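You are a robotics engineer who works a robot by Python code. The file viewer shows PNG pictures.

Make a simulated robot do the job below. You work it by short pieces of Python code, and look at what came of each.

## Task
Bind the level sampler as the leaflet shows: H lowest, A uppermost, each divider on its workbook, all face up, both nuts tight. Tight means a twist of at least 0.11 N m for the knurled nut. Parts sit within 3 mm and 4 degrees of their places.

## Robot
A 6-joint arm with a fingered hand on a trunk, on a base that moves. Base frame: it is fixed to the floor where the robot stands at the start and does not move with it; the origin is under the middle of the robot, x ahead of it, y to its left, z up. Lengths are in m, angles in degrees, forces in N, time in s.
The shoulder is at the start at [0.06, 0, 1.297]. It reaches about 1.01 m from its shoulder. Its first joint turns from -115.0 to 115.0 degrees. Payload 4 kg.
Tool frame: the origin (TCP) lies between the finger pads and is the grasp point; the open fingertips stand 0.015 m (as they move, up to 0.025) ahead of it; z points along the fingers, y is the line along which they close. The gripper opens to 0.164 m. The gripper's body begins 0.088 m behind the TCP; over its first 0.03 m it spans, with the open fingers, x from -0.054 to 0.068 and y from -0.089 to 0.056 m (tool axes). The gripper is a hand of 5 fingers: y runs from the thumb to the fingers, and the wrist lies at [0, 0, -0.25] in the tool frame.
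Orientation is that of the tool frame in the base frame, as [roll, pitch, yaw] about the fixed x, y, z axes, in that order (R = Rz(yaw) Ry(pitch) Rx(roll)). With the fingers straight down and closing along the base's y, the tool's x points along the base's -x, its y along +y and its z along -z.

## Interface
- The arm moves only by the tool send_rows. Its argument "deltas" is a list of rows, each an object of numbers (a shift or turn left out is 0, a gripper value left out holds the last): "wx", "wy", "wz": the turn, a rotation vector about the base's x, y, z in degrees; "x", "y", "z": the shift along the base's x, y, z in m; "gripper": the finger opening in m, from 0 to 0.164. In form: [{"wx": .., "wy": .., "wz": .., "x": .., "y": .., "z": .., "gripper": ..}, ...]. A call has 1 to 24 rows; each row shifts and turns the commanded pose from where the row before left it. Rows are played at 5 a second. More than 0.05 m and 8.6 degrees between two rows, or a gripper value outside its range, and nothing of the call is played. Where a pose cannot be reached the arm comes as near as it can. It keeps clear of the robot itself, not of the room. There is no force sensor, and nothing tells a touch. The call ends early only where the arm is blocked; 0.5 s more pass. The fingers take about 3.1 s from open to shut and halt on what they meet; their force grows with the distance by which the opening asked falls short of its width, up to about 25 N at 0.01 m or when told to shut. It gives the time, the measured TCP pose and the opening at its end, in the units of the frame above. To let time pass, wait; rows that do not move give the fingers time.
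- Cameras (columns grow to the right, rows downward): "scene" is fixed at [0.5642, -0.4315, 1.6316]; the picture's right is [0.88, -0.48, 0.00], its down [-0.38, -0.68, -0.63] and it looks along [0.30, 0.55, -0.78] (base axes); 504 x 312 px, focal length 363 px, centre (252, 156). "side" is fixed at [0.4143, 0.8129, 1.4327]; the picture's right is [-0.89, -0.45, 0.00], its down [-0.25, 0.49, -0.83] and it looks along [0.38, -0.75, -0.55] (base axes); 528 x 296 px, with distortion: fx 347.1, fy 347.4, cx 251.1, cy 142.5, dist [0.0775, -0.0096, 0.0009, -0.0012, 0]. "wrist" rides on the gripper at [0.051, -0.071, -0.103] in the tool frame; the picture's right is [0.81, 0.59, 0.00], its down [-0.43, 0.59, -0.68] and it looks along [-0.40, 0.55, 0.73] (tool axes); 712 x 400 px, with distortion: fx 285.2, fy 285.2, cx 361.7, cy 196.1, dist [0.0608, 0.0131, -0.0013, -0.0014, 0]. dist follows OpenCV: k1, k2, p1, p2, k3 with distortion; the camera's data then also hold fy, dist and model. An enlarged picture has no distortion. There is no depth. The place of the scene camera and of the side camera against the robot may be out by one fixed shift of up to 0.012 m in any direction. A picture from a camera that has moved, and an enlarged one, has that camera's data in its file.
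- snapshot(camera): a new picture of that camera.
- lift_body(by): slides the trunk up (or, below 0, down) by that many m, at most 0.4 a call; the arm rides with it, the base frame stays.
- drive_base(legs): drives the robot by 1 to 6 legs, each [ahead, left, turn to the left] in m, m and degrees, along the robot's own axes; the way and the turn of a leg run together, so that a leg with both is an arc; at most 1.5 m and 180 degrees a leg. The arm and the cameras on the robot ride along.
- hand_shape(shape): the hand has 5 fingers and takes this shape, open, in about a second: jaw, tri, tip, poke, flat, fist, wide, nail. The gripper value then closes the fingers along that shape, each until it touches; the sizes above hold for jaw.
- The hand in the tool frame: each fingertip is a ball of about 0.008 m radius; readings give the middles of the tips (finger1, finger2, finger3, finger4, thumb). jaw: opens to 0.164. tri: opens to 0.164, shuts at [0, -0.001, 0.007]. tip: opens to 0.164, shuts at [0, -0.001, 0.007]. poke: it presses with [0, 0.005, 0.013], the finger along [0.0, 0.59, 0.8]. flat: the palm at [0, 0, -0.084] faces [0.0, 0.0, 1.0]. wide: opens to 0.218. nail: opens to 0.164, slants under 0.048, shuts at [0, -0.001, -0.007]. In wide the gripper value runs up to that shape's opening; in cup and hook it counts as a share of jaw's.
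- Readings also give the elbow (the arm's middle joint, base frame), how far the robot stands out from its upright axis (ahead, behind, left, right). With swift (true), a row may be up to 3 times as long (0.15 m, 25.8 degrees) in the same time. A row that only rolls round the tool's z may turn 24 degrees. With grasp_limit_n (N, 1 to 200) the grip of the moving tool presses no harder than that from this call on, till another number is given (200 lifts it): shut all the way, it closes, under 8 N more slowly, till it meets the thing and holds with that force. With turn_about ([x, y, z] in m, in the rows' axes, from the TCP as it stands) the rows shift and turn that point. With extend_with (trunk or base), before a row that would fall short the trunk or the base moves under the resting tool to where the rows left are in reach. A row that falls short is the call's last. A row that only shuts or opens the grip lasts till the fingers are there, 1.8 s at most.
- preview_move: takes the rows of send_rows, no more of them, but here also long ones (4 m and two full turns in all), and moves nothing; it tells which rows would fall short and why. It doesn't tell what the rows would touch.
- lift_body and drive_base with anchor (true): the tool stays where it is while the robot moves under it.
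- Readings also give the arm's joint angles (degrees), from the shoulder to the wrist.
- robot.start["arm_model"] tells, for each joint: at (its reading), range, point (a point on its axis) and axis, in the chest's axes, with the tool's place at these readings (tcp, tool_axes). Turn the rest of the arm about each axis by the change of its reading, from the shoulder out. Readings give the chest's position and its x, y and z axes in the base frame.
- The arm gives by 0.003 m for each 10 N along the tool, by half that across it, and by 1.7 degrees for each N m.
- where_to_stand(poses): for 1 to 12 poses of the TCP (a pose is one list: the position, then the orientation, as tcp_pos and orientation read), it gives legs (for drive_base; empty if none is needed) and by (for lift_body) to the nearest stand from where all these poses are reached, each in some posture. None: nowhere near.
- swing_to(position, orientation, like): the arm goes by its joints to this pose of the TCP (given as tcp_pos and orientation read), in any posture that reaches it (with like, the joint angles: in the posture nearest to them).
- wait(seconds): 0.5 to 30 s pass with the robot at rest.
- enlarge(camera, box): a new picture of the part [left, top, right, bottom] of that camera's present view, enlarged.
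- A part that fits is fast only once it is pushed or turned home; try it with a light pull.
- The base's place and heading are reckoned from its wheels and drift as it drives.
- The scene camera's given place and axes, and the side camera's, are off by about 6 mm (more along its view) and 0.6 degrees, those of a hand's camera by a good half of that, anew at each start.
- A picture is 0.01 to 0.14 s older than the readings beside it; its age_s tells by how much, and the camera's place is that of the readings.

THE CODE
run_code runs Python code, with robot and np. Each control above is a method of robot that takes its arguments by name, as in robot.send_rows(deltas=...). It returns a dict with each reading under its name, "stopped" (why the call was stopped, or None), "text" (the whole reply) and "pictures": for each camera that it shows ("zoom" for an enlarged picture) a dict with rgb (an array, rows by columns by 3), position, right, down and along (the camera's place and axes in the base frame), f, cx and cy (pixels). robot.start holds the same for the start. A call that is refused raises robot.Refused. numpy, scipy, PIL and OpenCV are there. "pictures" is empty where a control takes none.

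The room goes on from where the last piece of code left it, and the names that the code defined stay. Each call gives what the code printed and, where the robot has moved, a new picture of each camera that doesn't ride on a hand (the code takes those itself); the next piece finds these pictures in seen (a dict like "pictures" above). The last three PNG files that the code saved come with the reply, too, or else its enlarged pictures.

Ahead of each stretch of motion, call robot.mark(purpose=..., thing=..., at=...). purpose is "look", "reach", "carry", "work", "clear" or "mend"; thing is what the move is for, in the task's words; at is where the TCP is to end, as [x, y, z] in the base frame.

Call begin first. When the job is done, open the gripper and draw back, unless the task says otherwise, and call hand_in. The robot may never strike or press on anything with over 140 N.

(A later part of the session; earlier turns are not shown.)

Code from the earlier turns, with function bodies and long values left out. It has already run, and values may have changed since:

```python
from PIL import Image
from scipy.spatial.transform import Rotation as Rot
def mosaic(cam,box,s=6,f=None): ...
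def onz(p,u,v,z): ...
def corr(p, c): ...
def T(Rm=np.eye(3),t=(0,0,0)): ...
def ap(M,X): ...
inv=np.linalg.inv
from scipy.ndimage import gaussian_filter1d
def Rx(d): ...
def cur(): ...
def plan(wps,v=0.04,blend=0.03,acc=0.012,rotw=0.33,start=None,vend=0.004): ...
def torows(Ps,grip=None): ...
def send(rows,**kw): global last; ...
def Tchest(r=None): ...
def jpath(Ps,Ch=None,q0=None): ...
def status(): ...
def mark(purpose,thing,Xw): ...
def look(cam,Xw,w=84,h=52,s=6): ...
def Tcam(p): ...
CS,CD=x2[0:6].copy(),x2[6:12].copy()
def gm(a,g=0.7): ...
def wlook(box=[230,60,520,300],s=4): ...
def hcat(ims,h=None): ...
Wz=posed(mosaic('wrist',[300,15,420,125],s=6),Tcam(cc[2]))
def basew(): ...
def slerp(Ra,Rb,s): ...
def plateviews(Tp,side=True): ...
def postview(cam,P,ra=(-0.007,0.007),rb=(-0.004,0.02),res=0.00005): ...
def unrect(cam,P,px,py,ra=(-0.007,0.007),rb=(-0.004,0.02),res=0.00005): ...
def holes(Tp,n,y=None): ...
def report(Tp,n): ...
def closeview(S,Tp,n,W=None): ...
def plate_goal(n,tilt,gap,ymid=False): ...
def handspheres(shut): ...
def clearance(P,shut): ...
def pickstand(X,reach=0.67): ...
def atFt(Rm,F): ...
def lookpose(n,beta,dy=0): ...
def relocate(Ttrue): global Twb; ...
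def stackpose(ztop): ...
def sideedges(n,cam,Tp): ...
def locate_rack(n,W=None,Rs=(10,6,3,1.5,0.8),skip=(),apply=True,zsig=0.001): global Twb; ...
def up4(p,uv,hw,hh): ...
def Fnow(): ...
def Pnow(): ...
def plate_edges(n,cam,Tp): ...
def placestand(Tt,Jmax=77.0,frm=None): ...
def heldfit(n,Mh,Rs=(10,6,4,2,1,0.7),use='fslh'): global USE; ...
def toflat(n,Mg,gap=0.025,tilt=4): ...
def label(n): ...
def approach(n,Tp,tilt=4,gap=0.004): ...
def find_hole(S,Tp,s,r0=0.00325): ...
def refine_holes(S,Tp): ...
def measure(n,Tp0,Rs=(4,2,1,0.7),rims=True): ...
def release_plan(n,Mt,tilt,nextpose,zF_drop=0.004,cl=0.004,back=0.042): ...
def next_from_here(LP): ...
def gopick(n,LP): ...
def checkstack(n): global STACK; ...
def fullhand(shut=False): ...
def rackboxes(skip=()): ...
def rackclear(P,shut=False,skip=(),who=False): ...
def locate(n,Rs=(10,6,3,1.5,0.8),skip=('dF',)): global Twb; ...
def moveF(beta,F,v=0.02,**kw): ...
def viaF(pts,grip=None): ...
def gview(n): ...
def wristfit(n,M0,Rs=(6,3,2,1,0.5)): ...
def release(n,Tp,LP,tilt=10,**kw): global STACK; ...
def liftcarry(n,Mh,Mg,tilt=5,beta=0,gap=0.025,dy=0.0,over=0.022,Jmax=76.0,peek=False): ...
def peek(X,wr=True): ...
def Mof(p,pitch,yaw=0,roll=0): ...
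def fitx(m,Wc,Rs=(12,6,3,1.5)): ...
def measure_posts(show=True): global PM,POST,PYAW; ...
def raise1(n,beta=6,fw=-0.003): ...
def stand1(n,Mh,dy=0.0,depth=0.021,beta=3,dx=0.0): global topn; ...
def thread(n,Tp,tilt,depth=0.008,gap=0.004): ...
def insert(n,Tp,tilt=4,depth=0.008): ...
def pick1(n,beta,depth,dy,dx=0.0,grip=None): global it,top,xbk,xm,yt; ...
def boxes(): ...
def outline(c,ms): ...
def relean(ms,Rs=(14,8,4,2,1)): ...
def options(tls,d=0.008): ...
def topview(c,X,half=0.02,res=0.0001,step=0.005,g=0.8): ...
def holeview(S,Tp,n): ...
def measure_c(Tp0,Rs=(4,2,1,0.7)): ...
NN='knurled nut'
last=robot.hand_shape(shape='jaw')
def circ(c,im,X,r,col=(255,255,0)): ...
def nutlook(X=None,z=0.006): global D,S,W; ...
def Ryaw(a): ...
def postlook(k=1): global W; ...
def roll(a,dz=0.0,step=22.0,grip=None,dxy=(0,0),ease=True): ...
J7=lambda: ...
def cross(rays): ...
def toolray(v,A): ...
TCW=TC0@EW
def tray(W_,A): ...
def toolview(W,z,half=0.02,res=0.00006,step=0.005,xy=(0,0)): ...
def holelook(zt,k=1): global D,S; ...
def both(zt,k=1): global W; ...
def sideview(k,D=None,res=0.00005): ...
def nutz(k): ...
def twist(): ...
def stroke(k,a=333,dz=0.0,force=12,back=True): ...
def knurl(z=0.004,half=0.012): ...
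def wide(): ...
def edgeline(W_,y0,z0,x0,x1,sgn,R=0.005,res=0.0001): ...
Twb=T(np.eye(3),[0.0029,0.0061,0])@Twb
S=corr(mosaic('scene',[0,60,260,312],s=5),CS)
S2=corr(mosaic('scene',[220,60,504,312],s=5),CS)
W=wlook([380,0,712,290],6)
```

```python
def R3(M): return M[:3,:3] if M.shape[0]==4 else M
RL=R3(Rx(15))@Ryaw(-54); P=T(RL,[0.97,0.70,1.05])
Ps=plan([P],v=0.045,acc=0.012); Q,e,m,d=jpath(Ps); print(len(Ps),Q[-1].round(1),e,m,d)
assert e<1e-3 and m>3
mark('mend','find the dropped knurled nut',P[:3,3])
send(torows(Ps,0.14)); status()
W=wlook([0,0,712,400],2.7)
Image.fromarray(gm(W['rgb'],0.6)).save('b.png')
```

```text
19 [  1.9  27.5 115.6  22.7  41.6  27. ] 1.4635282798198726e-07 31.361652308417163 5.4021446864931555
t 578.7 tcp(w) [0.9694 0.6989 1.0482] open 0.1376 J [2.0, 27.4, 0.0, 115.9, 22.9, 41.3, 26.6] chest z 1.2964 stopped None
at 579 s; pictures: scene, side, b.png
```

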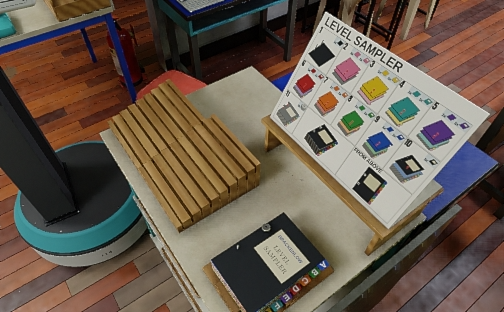

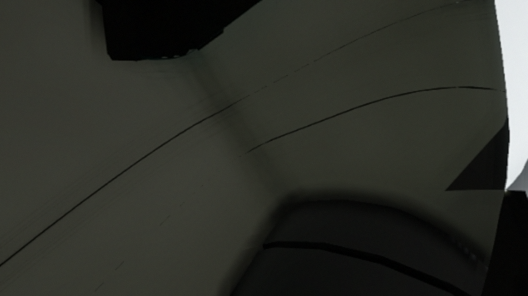

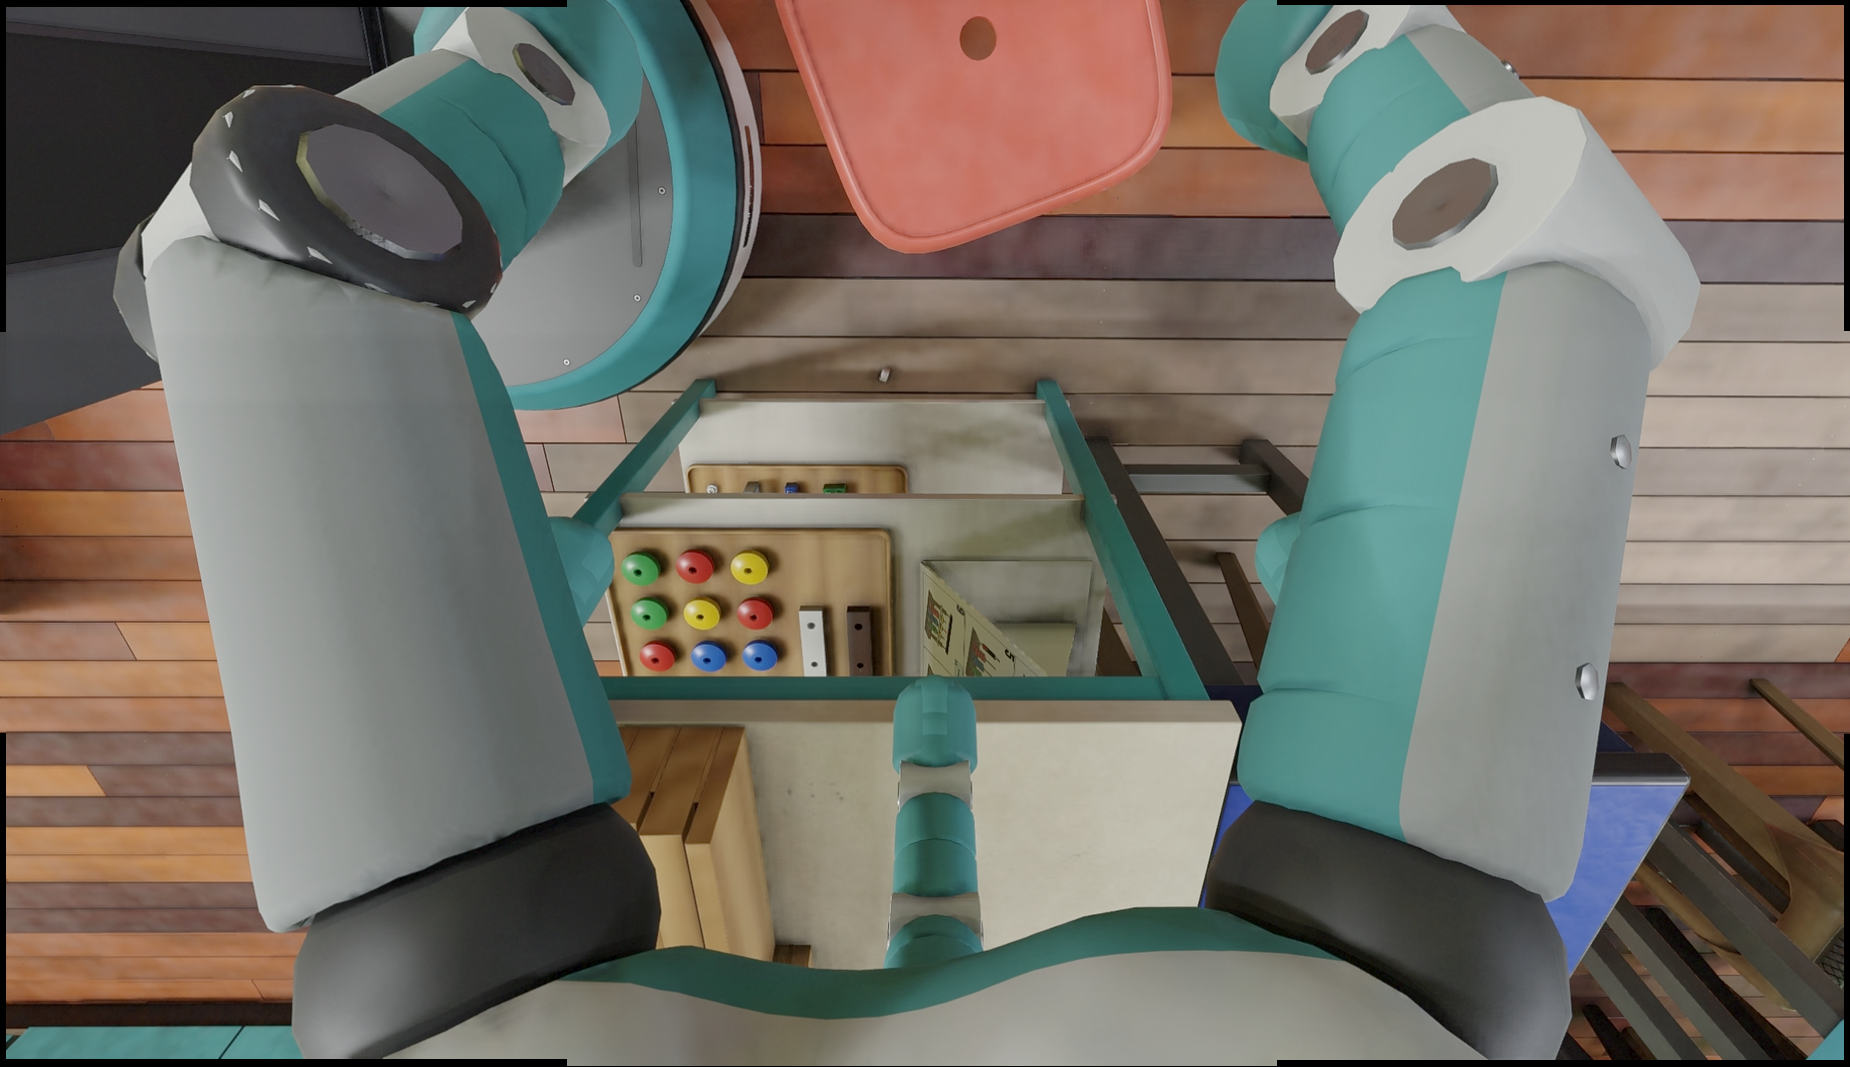

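```python
WF=W
import inspect
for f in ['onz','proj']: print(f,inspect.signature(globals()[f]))
print(W['position'],cur()[:3,3])
for n,uv,z in [('nut',(885,375),0.01),('legL',(708,381),0),('legL2',(716,381),0),('legR',(1037,381),0),('legR2',(1056,381),0),('top edge R',(1241,722),0.78),('top edge',(750,721),0.78),('stool tip',(915,253),0.45),('stool R',(1171,100),0.45),('stool L',(780,0),0.45),('stool hole',(978,37),0.45),('base',(762,170),0.1)]:
    print(n,onz(W,uv,z).round(4))
Wz=wlook([300,115,380,165],6); Xf=onz(W,(885,375),0.01)
Image.fromarray(hcat([gm(Wz['rgb'],0.7),topview(Wz,Xf,0.04,0.0002,0.01)],600)).save('a.png')
```

```text
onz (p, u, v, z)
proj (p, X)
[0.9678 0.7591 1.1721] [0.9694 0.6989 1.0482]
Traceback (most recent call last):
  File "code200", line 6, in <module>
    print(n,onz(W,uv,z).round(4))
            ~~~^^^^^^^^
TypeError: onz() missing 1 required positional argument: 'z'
at 579 s; pictures: none, as the robot has not moved
```

```python
for n,uv,z in [('nut',(885,375),0.01),('legL',(708,381),0),('legL2',(716,381),0),('legR',(1037,381),0),('legR2',(1056,381),0),('top edge R',(1241,722),0.78),('top edge',(750,721),0.78),('stool tip',(915,253),0.45),('stool R',(1171,100),0.45),('stool L',(780,0),0.45),('stool hole',(978,37),0.45),('base',(762,170),0.1)]:
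    print(n,onz(WF,*uv,z).round(4))
Wz=wlook([300,115,380,165],6); Xf=onz(WF,885,375,0.01)
Image.fromarray(hcat([gm(Wz['rgb'],0.7),topview(Wz,Xf,0.04,0.0002,0.01)],600)).save('a.png')
```

```text
nut [0.8972 0.4078 0.01  ]
legL [0.6224 0.397  0.    ]
legL2 [0.6348 0.3969 0.    ]
legR [1.1321 0.3937 0.    ]
legR2 [1.1617 0.3935 0.    ]
top edge R [1.1701 0.4046 0.78  ]
top edge [0.8478 0.409  0.78  ]
stool tip [0.9543 0.6516 0.45  ]
stool R [1.1654 0.77   0.45  ]
stool L [0.8529 0.8394 0.45  ]
stool hole [1.0067 0.8144 0.45  ]
base [0.7574 0.7001 0.1   ]
at 579 s; pictures: a.png
```

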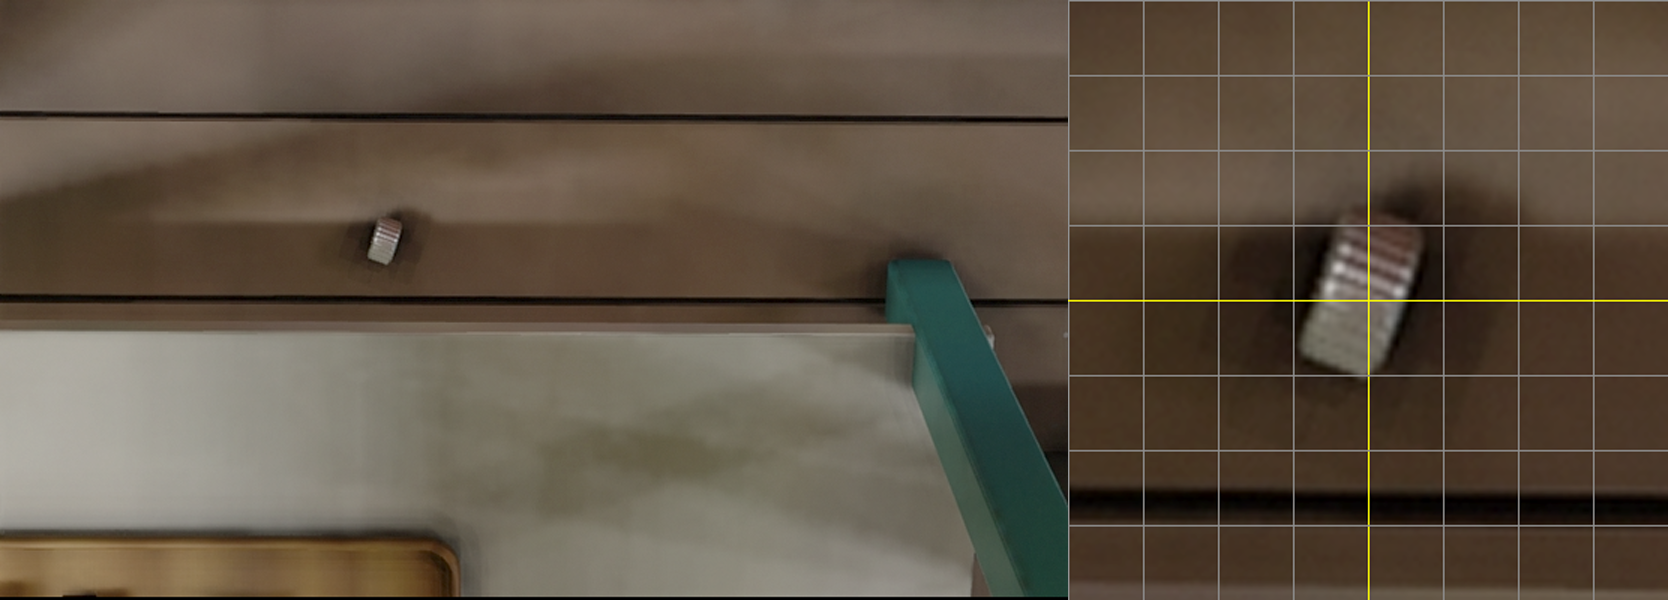

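```python
def ray(c,u,v): 
    d=np.array(c['along'])+np.array(c['right'])*(u-c['cx'])/c['f']+np.array(c['down'])*(v-c['cy'])/c['f']; return np.array(c['position']),d
def ony(c,u,v,y): p,d=ray(c,u,v); return p+d*(y-p[1])/d[1]
for n,uv in [('shelf0 bot',(885,399.5)),('shelf0 top',(885,404)),('shelf1 bot',(885,493)),('shelf1 top',(885,499)),('apron bot',(885,677)),('top bot',(1000,701)),('top top',(1000,722))]:
    print(n,[ony(WF,*uv,y).round(3) for y in (0.396,0.406)])
# the earlier view, for the stool's hole
W26=wlook([0,0,712,400],2.6)
Tprev=Twb@T(Rot.from_euler('xyz',[179.5,-0.1,152.9],degrees=True).as_matrix(),[0.9367,0.856,0.9668]); M=Tprev@inv(cur())
Wp=dict(W26); Wp['position']=ap(M,W26['position'])
for k in ('right','down','along'): Wp[k]=M[:3,:3]@np.array(W26[k])
print('hole',cross([ray(Wp,935,23),ray(WF,978,37)]))
S=corr(mosaic('scene',[90,0,330,150],s=5),CS)
for z in (0.40,0.44,0.48):
    print(z,[onz(S,*uv,z).round(3)[:2] for uv in [(410,352),(232,495),(585,428)]],[onz(Wp,*uv,z).round(3)[:2] for uv in [(790,205),(1075,200),(735,0),(1138,0)]],[onz(WF,*uv,z).round(3)[:2] for uv in [(915,253),(1171,100),(780,0),(1160,0)]])
print(robot.start['arm_model'])
```

```text
shelf0 bot [array([0.901, 0.396, 0.091]), array([0.903, 0.406, 0.121])]
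shelf0 top [array([0.902, 0.396, 0.111]), array([0.904, 0.406, 0.14 ])]
shelf1 bot [array([0.917, 0.396, 0.407]), array([0.918, 0.406, 0.428])]
shelf1 top [array([0.917, 0.396, 0.422]), array([0.919, 0.406, 0.442])]
apron bot [array([0.933, 0.396, 0.72 ]), array([0.933, 0.406, 0.732])]
top bot [array([1.014, 0.396, 0.747]), array([1.013, 0.406, 0.759])]
top top [array([1.013, 0.396, 0.768]), array([1.011, 0.406, 0.78 ])]
hole (array([1.008 , 0.8119, 0.4457]), [3.05, 3.05])
0.4 [array([1.1  , 1.026]), array([0.849, 0.926]), array([1.188, 0.811])] [array([1.191, 0.751]), array([1.093, 0.984]), array([1.059, 0.669]), array([0.945, 0.95 ])] [array([0.953, 0.644]), array([1.179, 0.771]), array([0.845, 0.845]), array([1.16 , 0.844])]
0.44 [array([1.081, 0.976]), array([0.838, 0.879]), array([1.165, 0.768])] [array([1.175, 0.75 ]), array([1.082, 0.969]), array([1.05 , 0.673]), array([0.943, 0.938])] [array([0.954, 0.65 ]), array([1.168, 0.77 ]), array([0.851, 0.84 ]), array([1.15, 0.84])]
0.48 [array([1.061, 0.926]), array([0.827, 0.833]), array([1.143, 0.725])] [array([1.158, 0.749]), array([1.071, 0.955]), array([1.042, 0.677]), array([0.941, 0.925])] [array([0.955, 0.656]), array([1.157, 0.77 ]), array([0.858, 0.836]), array([1.14 , 0.835])]
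{'at': [-0.94, 19.64, 0.0, 117.74, -0.01, 42.6, -89.06], 'range': [[-112.0, 112.0], [-18.0, 155.0], [0.0, 0.0], [2.0, 147.0], [-164.0, 164.0], [-81.0, 81.0], [-172.0, 172.0]], 'point': [[0.0585, -0.0011, -0.0996], [0.0583, -0.0011, 0.0004], [0.0938, -0.0006, 0.1001], [0.2132, 0.0011, 0.3197], [0.3295, 0.0031, 0.2511], [0.5159, 0.0063, 0.0491], [0.516, 0.0064, -0.0209]], 'axis': [[0.0013, 0.0009, -1.0], [-0.0164, 0.9999, 0.0009], [0.0, 0.0, 0.0], [-0.0164, 0.9999, 0.0009], [0.678, 0.0118, -0.735], [-0.0165, 0.9999, 0.0008], [0.0015, 0.0008, -1.0]], 'slides': [False, False, False, False, False, False, False], 'tcp': [0.5163, 0.0065, -0.201], 'tool_axes': [[-1.0, -0.0001, -0.0015], [-0.0001, 1.0, 0.0008], [0.0015, 0.0008, -1.0]]}
at 579 s; pictures: 2972_zoom.png, 2973_zoom.png, 2974_zoom.png
```

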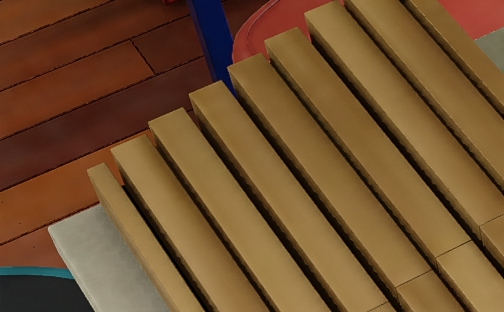

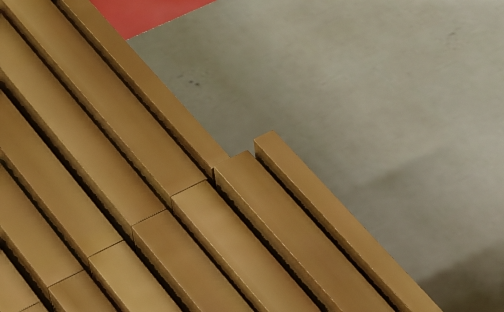

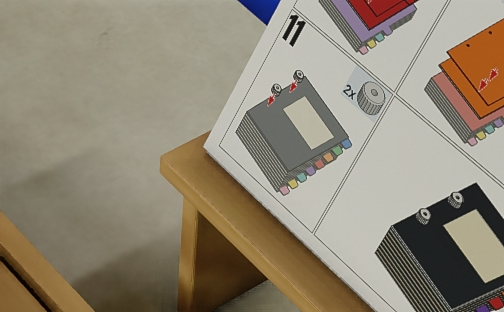

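```python
NF=np.array([0.896,0.409,0.010])
mark('mend',NN,[0.88,0.52,1.0])
last=robot.hand_shape(shape='nail'); print(last['fingertips'],last['opening'])
P=T(RL,[0.88,0.515,1.0]); Ps=plan([P],v=0.04,acc=0.01); Q,e,m,d=jpath(Ps); print(len(Ps),Q[-1].round(1),e,m,d)
assert e<1e-3 and m>3
send(torows(Ps,0.10)); status(); print(last['fingertips'])
W=wlook([0,0,712,400],2.7); WF2=W
Image.fromarray(gm(W['rgb'],0.6)).save('b.png')
```

```text
[[0.1094, -0.0349, -0.0076], [0.052, 0.0717, 0.0057], [-0.0526, 0.0724, 0.0072], [-0.1132, -0.0366, -0.0112], [-0.0001, -0.0901, 0.0058]] 0.1616
10 [ 27.2  32.6 117.5  19.3  40.1   3.4] 8.567137576242368e-07 28.090675218397706 4.632791283907528
t 582.7 tcp(w) [0.8802 0.5151 1.0005] open 0.1 J [27.4, 32.4, 0.0, 117.9, 19.5, 40.1, 3.0] chest z 1.296 stopped None
[[0.1133, -0.0363, -0.0114], [0.0341, 0.0471, 0.0057], [-0.0337, 0.0465, 0.0072], [-0.1132, -0.0366, -0.0112], [0.0006, -0.0576, 0.0067]]
at 583 s; pictures: scene, side, b.png
```

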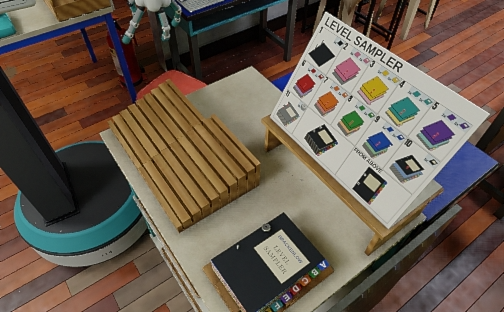

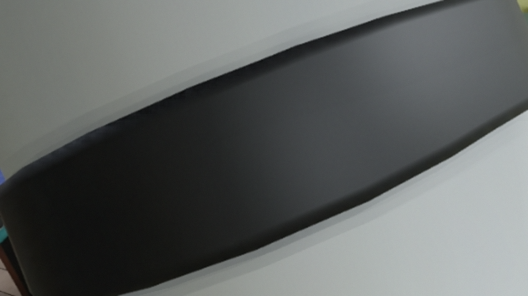

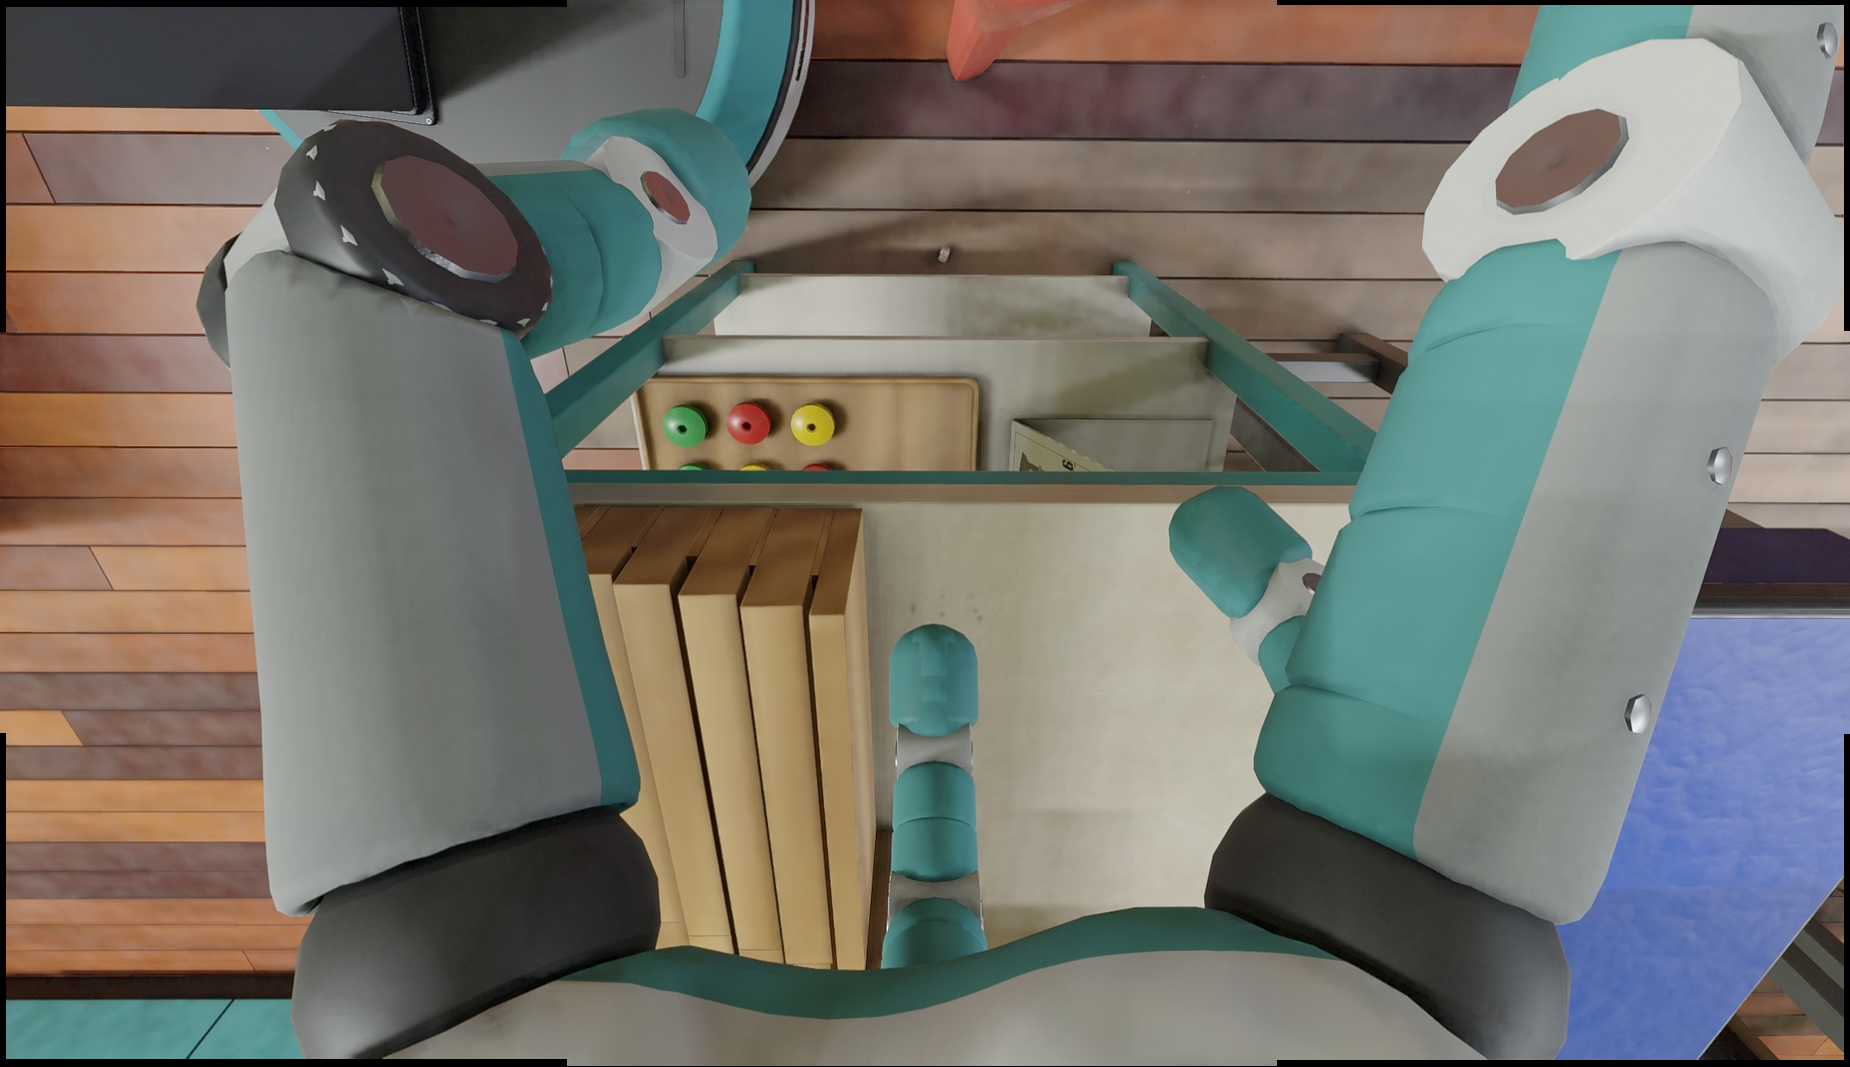

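```python
print('foot',onz(WF2,962,81,0).round(3),onz(WF2,947,66,0).round(3))
print('nut',cross([ray(WF,885,375),ray(WF2,944,255)]),onz(WF2,944,255,0.01))
def edge(v1,v2,u1=885,u2=944):
    (p,d),(q,e)=ray(WF,u1,v1),ray(WF2,u2,v2); s=np.linalg.solve(np.array([d[1:],-e[1:]]).T,(q-p)[1:]); return (p+s[0]*d).round(4)
print('shelf0 top',edge(404,277.5),'bot',edge(399.5,274.5)); print('shelf1 top',edge(499,340),'bot',edge(493,336)); print('top',edge(722,502))
a=wlook([300,75,400,125],6); Image.fromarray(gm(a['rgb'],0.7)).save('a.png')
print('base edge',[onz(WF2,*uv,z).round(3) for uv,z in [((815,5),0.08),((748,185),0.08),((722,10),0.25)]])
print(last['text'])
```

```text
foot [0.92  0.615 0.   ] [0.901 0.631 0.   ]
nut (array([0.8971, 0.4065, 0.0058]), [0.18, 0.18]) [0.8972 0.407  0.01  ]
shelf0 top [0.9015 0.3941 0.1057] bot [0.9006 0.3946 0.087 ]
shelf1 top [0.9173 0.3944 0.4183] bot [0.9165 0.3942 0.4028]
top [0.9359 0.4066 0.7793]
base edge [array([0.751, 0.687, 0.08 ]), array([0.654, 0.501, 0.08 ]), array([0.684, 0.665, 0.25 ])]
time_s: 582.7
tcp_pos: [0.8397, 0.5875, 1.0005]
orientation: [-167.9, -8.9, 39.7]
opening: 0.1
shape: nail
fingertips: [[0.1133, -0.0363, -0.0114], [0.0341, 0.0471, 0.0057], [-0.0337, 0.0465, 0.0072], [-0.1132, -0.0366, -0.0112], [0.0006, -0.0576, 0.0067]]
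joint angles: [27.4, 32.4, 0.0, 117.9, 19.5, 40.1, 3.0]
elbow: [0.6395, 0.6388, 1.576]
joints allow a turn about the tool's z of: [170.0, -170.0]
trunk travel left (down, up): [-0.825, 0.165]
robot x, y, heading: [0.3905, 0.7542, -2.7]
stands out: [0.547, 0.313, 0.308, 0.312]
chest position: [0.3899, 0.7538, 1.296]
chest axes: [[0.9989, -0.0478, -0.0013], [0.0478, 0.9989, 0.0], [0.0013, 0.0, 1.0]]
at 583 s; pictures: a.png
```

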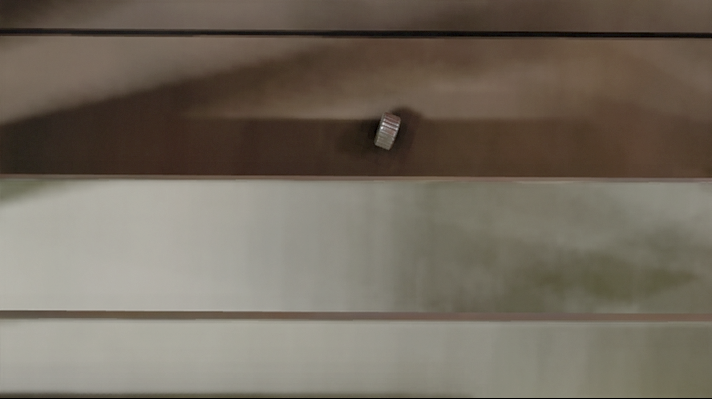

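```python
def tool_ray(c,u,v):
    p,d=ray(c,u,v); M=TCW@inv(Tcam(c)); return ap(M,p),M[:3,:3]@d
def onfinger(c,u,v,az,off):
    p,d=tool_ray(c,u,v); e=np.array([np.cos(np.radians(az)),np.sin(np.radians(az)),0]); n=np.array([-e[1],e[0],0]); n*=np.sign(n@p)
    x=p+d*(off-n@p)/(n@d); return (np.array([x@e,x[2]])*1000).round(1)
for off in (0.010,0.012):
    print(off)
    print(' r=58 thumb PIP',onfinger(WF2,447,215,-90,off),'DIP',onfinger(WF2,665,195,-90,off-0.001))
    print(' r=119 f1 PIP',onfinger(WF2,1562,160,-18,off))
    print(' r=77 thumb PIP',onfinger(WF,381,190,-90,off),'DIP',onfinger(WF,542,72,-90,off-0.001),'f1 PIP',onfinger(WF,1444,204,-18,off),'DIP',onfinger(WF,1337,38,-18,off-0.001))
    print(' r=9 thumb PIP',onfinger(W26,752,422,-90,off),'DIP',onfinger(W26,862,407,-90,off-0.001))
print('outer edge r=77',[onfinger(WF,*uv,-90,0.009) for uv in [(160,380),(260,900),(145,270)]],[onfinger(WF,*uv,-18,0.009) for uv in [(1650,360),(1570,880)]])
print('outer edge r=119',[onfinger(WF2,*uv,-18,0.009) for uv in [(1775,360),(1620,820)]])
S=look('scene',np.array([0.88,0.5,1.05]),84,52); Image.fromarray(gm(S['rgb'],0.8)).save('a.png')
```

```text
0.01
 r=58 thumb PIP [ 75.6 -45.3] DIP [ 63.9 -13.4]
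 r=119 f1 PIP [ 82.9 -52.2]
 r=77 thumb PIP [ 79.1 -48.2] DIP [ 79.7 -14.5] f1 PIP [ 77.3 -47.5] DIP [ 82.8 -13.2]
 r=9 thumb PIP [ 41.5 -36.2] DIP [ 21.8 -10. ]
0.012
 r=58 thumb PIP [ 75.4 -48. ] DIP [ 64.3 -17.5]
 r=119 f1 PIP [ 82.4 -54.7]
 r=77 thumb PIP [ 78.8 -50.8] DIP [ 79.3 -18.6] f1 PIP [ 77.1 -50.2] DIP [ 82.4 -17.4]
 r=9 thumb PIP [ 42.9 -39.4] DIP [ 24.1 -14.3]
outer edge r=77 [array([ 78.1, -70.5]), array([ 61.4, -90.5]), array([ 82.2, -65.1])] [array([ 77.5, -68.4]), array([ 60.8, -89.8])]
outer edge r=119 [array([ 80.4, -72.4]), array([ 63.8, -88.3])]
at 583 s; pictures: a.png
```

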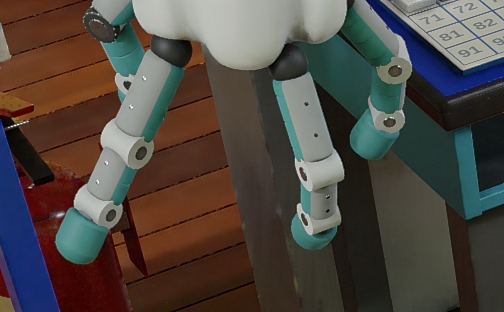

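```python
RF=Ryaw(-71); print(np.degrees(np.arctan2(RF[1,0],RF[0,0])))
wps=[T(RF,[0.868,0.512,0.92]),T(RF,[0.868,0.512,0.63])]
Ps=plan(wps,v=0.04,acc=0.01,blend=0.03); Q,e,m,d=jpath(Ps); print(len(Ps),Q[-1].round(1),e,m,d)
Ch=T(np.eye(3),[0,0,-0.56])@Tchest(); print(jpath([T(RF,[0.917,0.474,0.019])]*2,Ch,Q[-1]))
assert e<1e-3 and m>3
mark('mend',NN,[0.868,0.512,0.33])
send(torows(Ps,0.035)); status(); print('elbow',ap(Twb,last['elbow']).round(3))
W=wlook([0,0,712,400],2.0)
Image.fromarray(gm(W['rgb'],0.6)).save('b.png')
```

```text
18.999999999999996
15 [21.  86.  91.  -0.9  3.  43.4] 1.5485858983326129e-06 24.65523046267036 13.64097256221617
(array([[22.1985, 97.1615, 69.5354, -0.1999, 13.2758, 41.517 ],
       [22.1985, 97.1615, 69.5354, -0.1999, 13.2758, 41.517 ]]), np.float64(8.225663100289514e-07), np.float64(57.838544349069196), np.float64(0.0))
t 585.9 tcp(w) [0.8671 0.5108 0.628 ] open 0.035 J [21.4, 86.3, 0.0, 90.6, 0.4, 3.5, 41.7] chest z 1.296 stopped None
elbow [0.812 0.538 1.28 ]
at 586 s; pictures: scene, side, b.png
```

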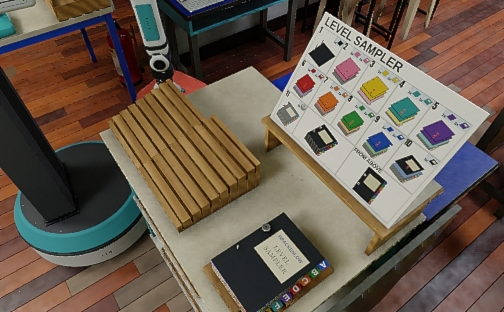

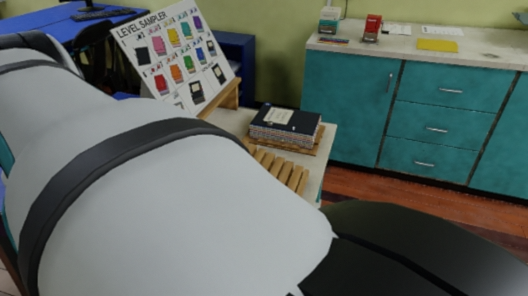

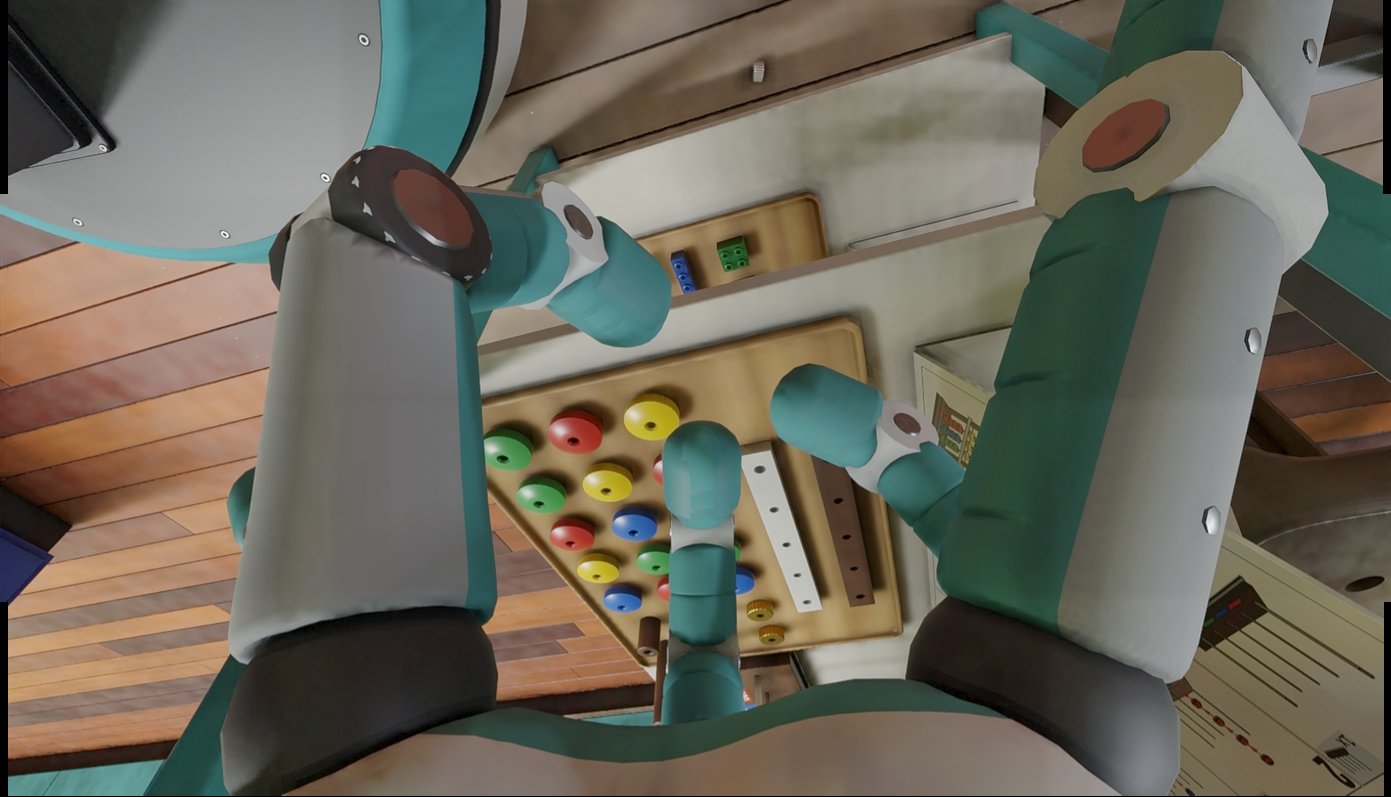

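```python
WF3=W; print(onz(W,758,72,0.01))
last=robot.lift_body(by=-0.36); status(); print('elbow',ap(Twb,last['elbow']).round(3))
W=wlook([0,0,712,400],2.6); WF4=W
Image.fromarray(gm(W['rgb'],0.6)).save('b.png')
```

```text
[0.898  0.4075 0.01  ]
t 591.0 tcp(w) [0.8668 0.511  0.2683] open 0.035 J [21.4, 86.5, 0.0, 90.4, 0.5, 3.4, 41.6] chest z 0.9385 stopped None
elbow [0.814 0.538 0.919]
at 591 s; pictures: scene, side, b.png
```

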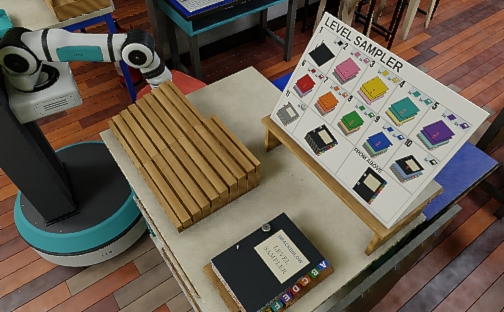

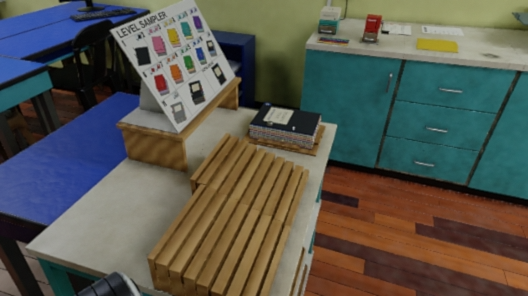

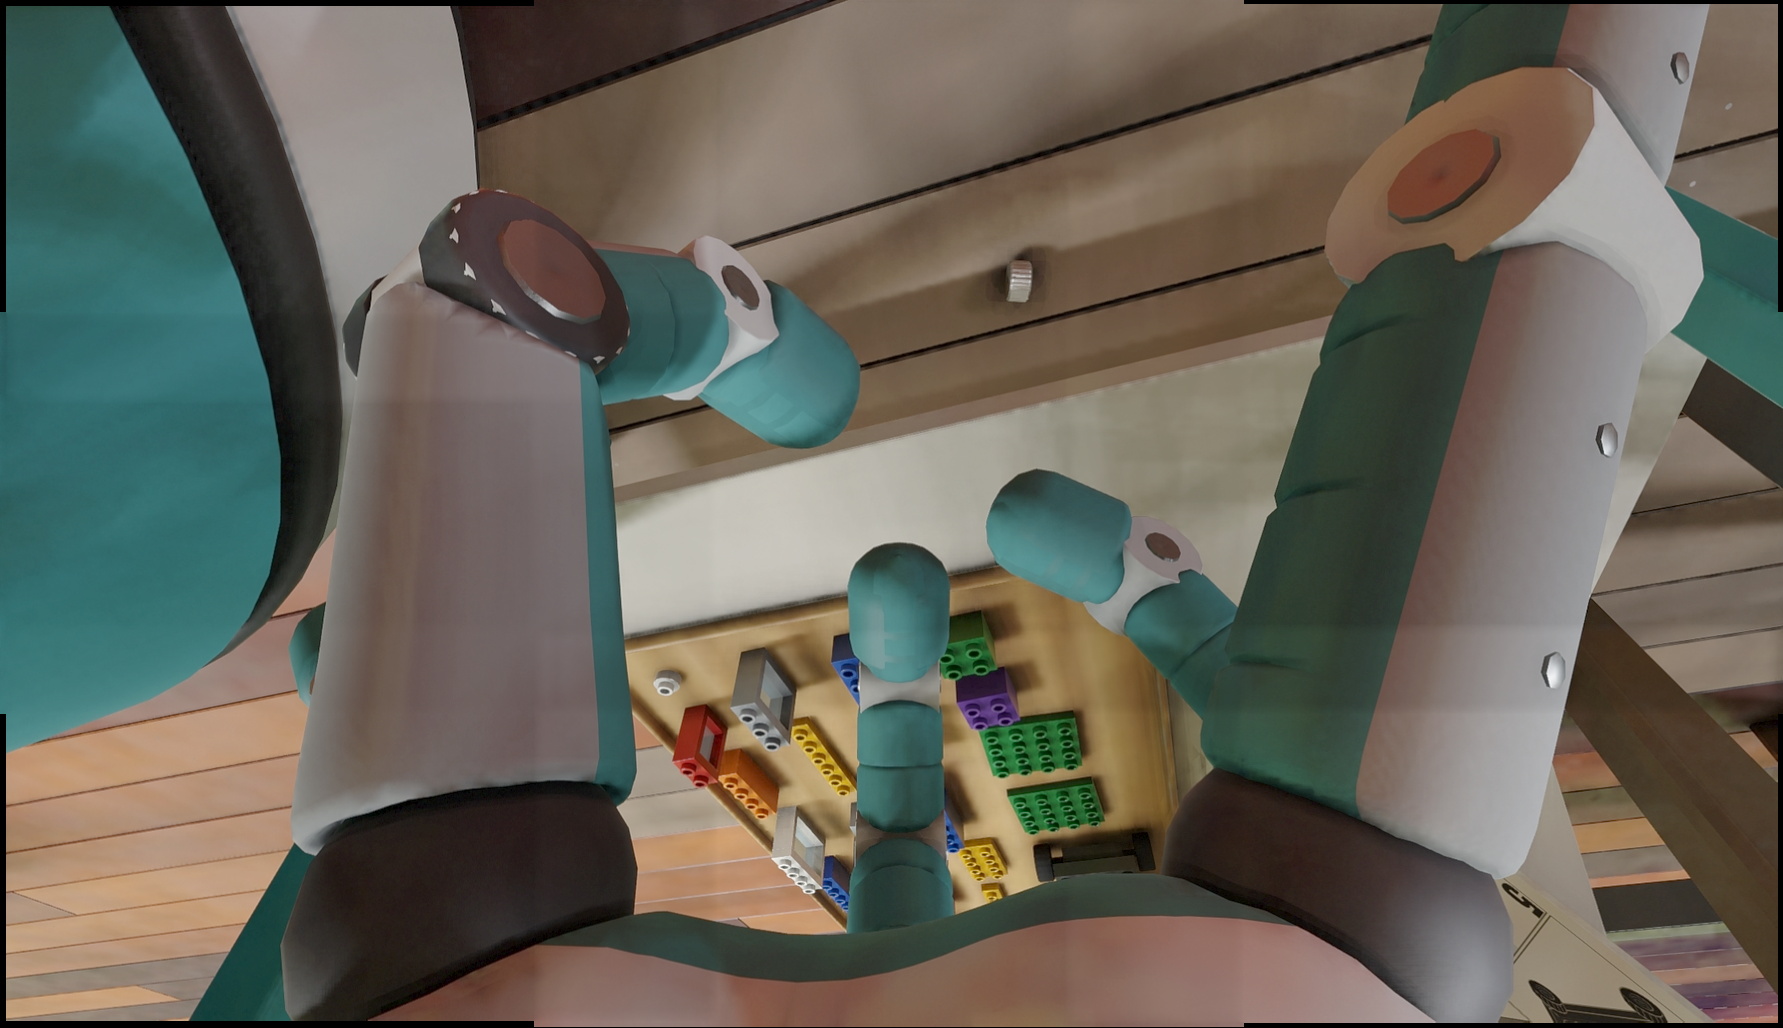

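```python
print('nut',cross([ray(WF2,944,255),ray(WF3,758,72),ray(WF4,1019,281)]),onz(WF4,1019,281,0.01))
def edge2(rays):
    A=[];b=[]
    for p,d in rays: n=np.array([-d[2],d[1]]); n/=np.linalg.norm(n); A.append(n); b.append(n@p[1:])
    x=np.linalg.lstsq(np.array(A),np.array(b),rcond=None)[0]; return x.round(4),((np.array(A)@x-b)*1000).round(1)
Wz=wlook([350,90,460,170],6)
Image.fromarray(gm(Wz['rgb'],0.7)).save('a.png')
print('top',edge2([ray(WF2,944,277.5),ray(WF,885,404),ray(WF4,1000,410)]),'bot',edge2([ray(WF2,944,274.5),ray(WF,885,399.5),ray(WF4,1000,391)]))
for y in (0.392,0.394,0.396): print(y,ony(WF4,1000,410,y).round(4),ony(WF4,1000,391,y).round(4))
last=robot.lift_body(by=-0.19); status(); print('elbow',ap(Twb,last['elbow']).round(3))
W=wlook([0,0,712,400],2.6); WF5=W
Image.fromarray(gm(W['rgb'],0.6)).save('b.png')
```

```text
nut (array([0.8975, 0.4059, 0.0032]), [0.26, 0.54, 0.28]) [0.8971 0.4094 0.01  ]
top (array([0.3904, 0.0904]), array([-1. ,  1.5, -0.5])) bot (array([0.3925, 0.0782]), array([-0.5,  0.8, -0.3]))
0.392 [0.8758 0.392  0.0917] [0.8772 0.392  0.077 ]
0.394 [0.8759 0.394  0.0944] [0.8773 0.394  0.0799]
0.396 [0.8761 0.396  0.0972] [0.8775 0.396  0.0828]
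t 593.9 tcp(w) [0.8668 0.5112 0.0797] open 0.035 J [21.4, 86.3, 0.0, 90.6, 0.5, 3.5, 41.6] chest z 0.7468 stopped None
elbow [0.812 0.54  0.73 ]
at 594 s; pictures: scene, side, a.png, b.png
```

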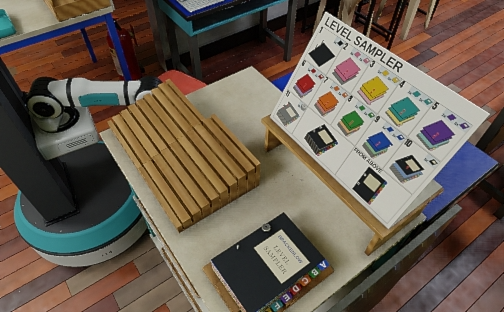

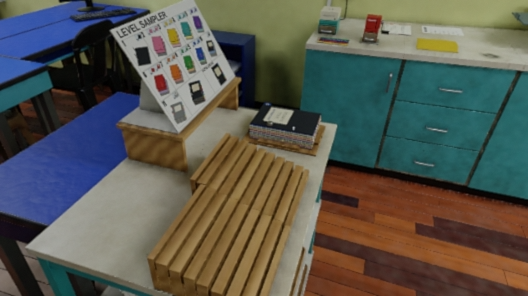

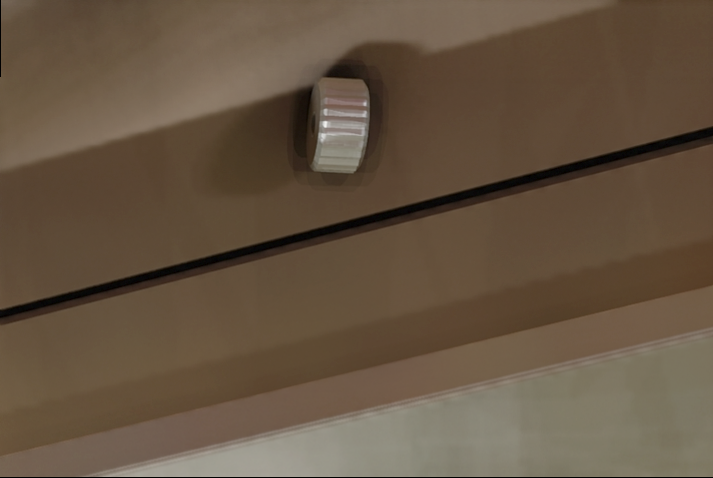

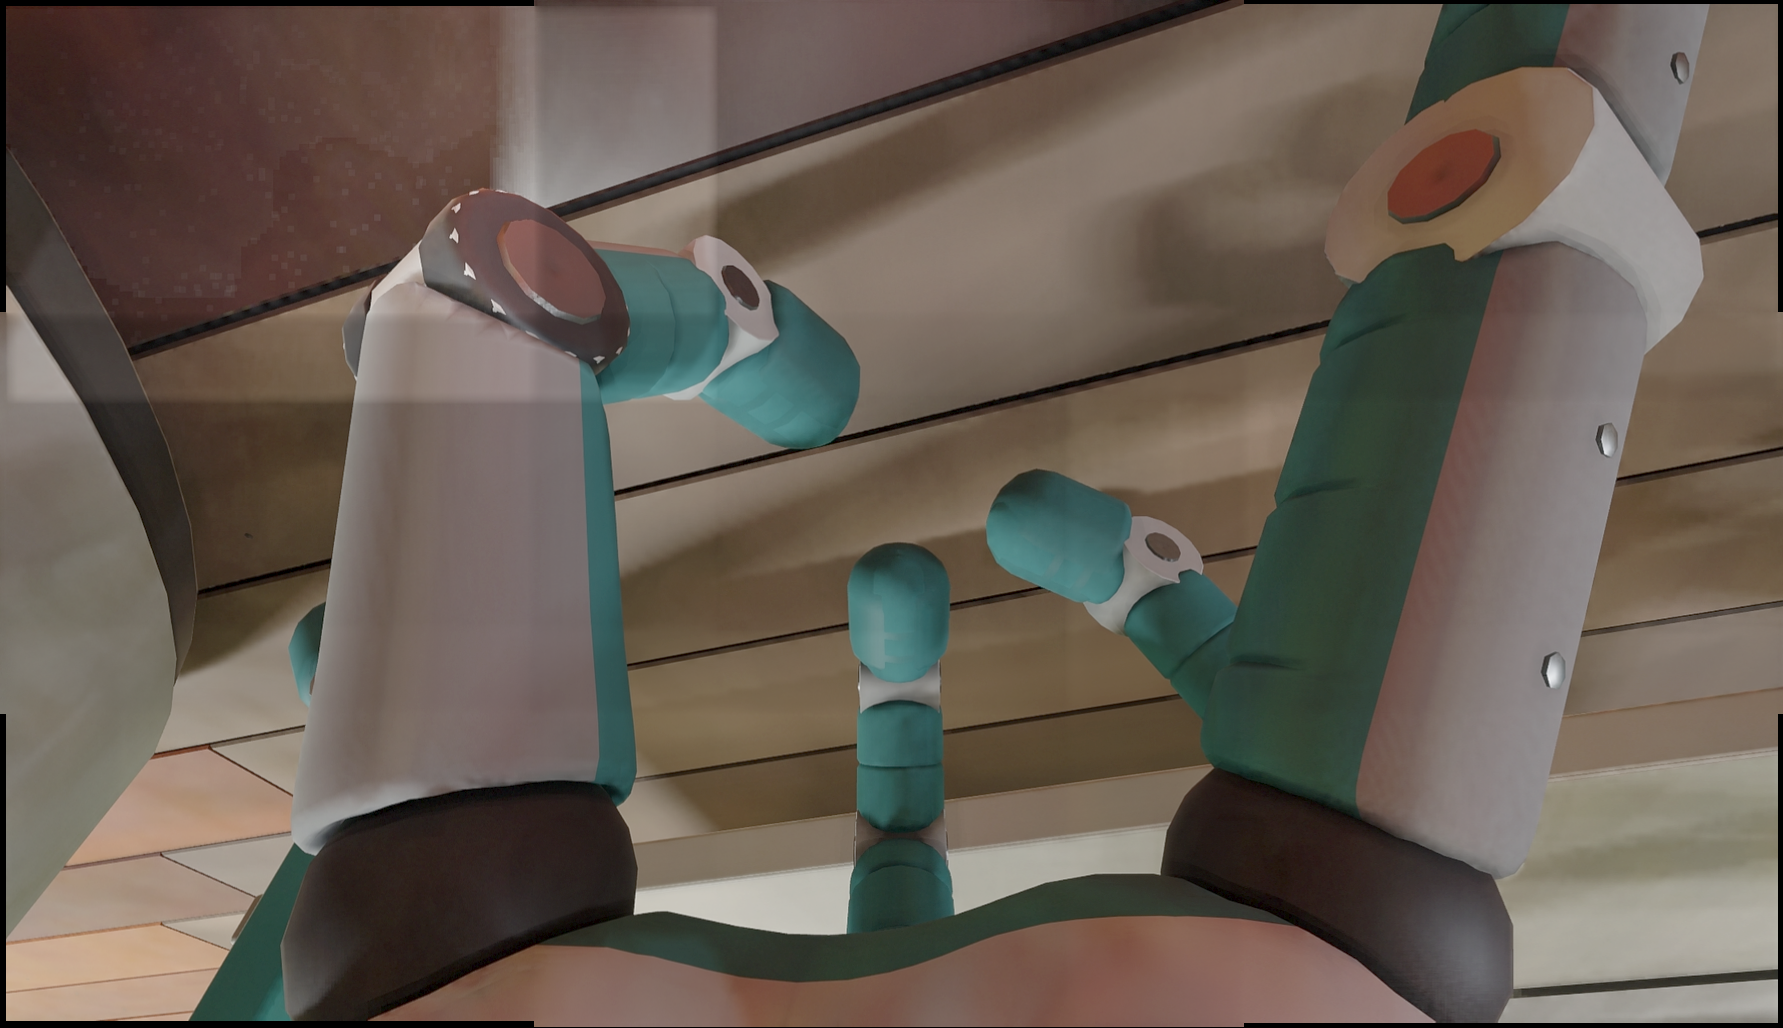

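```python
def colprofile(c,u,v0,v1):
    g=c['rgb'][v0:v1,u-2:u+3].astype(float).mean((1,2)); return g
def seam(c,u,v,h=14):
    g=gaussian_filter1d(colprofile(c,u,v-h,v+h),1); return v-h+g.argmin()
def stepat(c,u,v,h=8):
    g=np.abs(np.diff(gaussian_filter1d(c['rgb'][v-h:v+h,u-2:u+3].astype(float).mean(1),1,axis=0),axis=0)).sum(1); return v-h+g.argmax()+0.5
for a,b in [((1100,143),(1100,377)),((1100,307),(975,603))]:
    va,vb=seam(WF4,*a),seam(WF5,*b); print('seam',va,vb,edge2([ray(WF4,a[0],va),ray(WF5,b[0],vb)])[0])
for n,a,b in [('bot',(1100,370),(1100,778)),('top',(1100,388),(1100,822))]:
    va,vb=stepat(WF4,*a),stepat(WF5,*b); print(n,va,vb,edge2([ray(WF4,a[0],va),ray(WF5,b[0],vb)])[0])
print(last['fingertips'])
```

```text
seam 136 377 [ 0.4621 -0.0062]
seam 305 600 [ 0.3749 -0.0049]
bot 370.5 778.5 [0.3933 0.0821]
top 388.5 828.5 [0.3935 0.0957]
[[0.1111, -0.0359, -0.0089], [0.0147, 0.0205, -0.0076], [-0.0149, 0.0205, -0.0078], [-0.1109, -0.0362, -0.0088], [0.0002, -0.0263, -0.0077]]
at 594 s; pictures: none, as the robot has not moved
```

```python
NF=np.array([0.8973,0.4062,0.004]); ZF=-0.006
mark('mend',NN,[0.893,0.492,0.030])
Ps=plan([T(RF,[0.893,0.494,0.034])],v=0.008,acc=0.004); print(len(Ps))
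send(torows(Ps,0.164)+[{}]*4); status(); print(last['fingertips'])
W=wlook([150,80,560,400],4); WF6=W
Image.fromarray(gm(W['rgb'],0.6)).save('b.png')
```

```text
9
t 596.9 tcp(w) [0.8927 0.492  0.033 ] open 0.1634 J [21.7, 95.0, 0.0, 76.5, -0.5, 8.4, 42.3] chest z 0.7467 stopped None
[[0.1111, -0.0359, -0.0089], [0.0521, 0.0726, 0.0061], [-0.0528, 0.0734, 0.0073], [-0.1109, -0.0362, -0.0088], [0.0001, -0.0906, 0.007]]
at 597 s; pictures: scene, side, b.png
```

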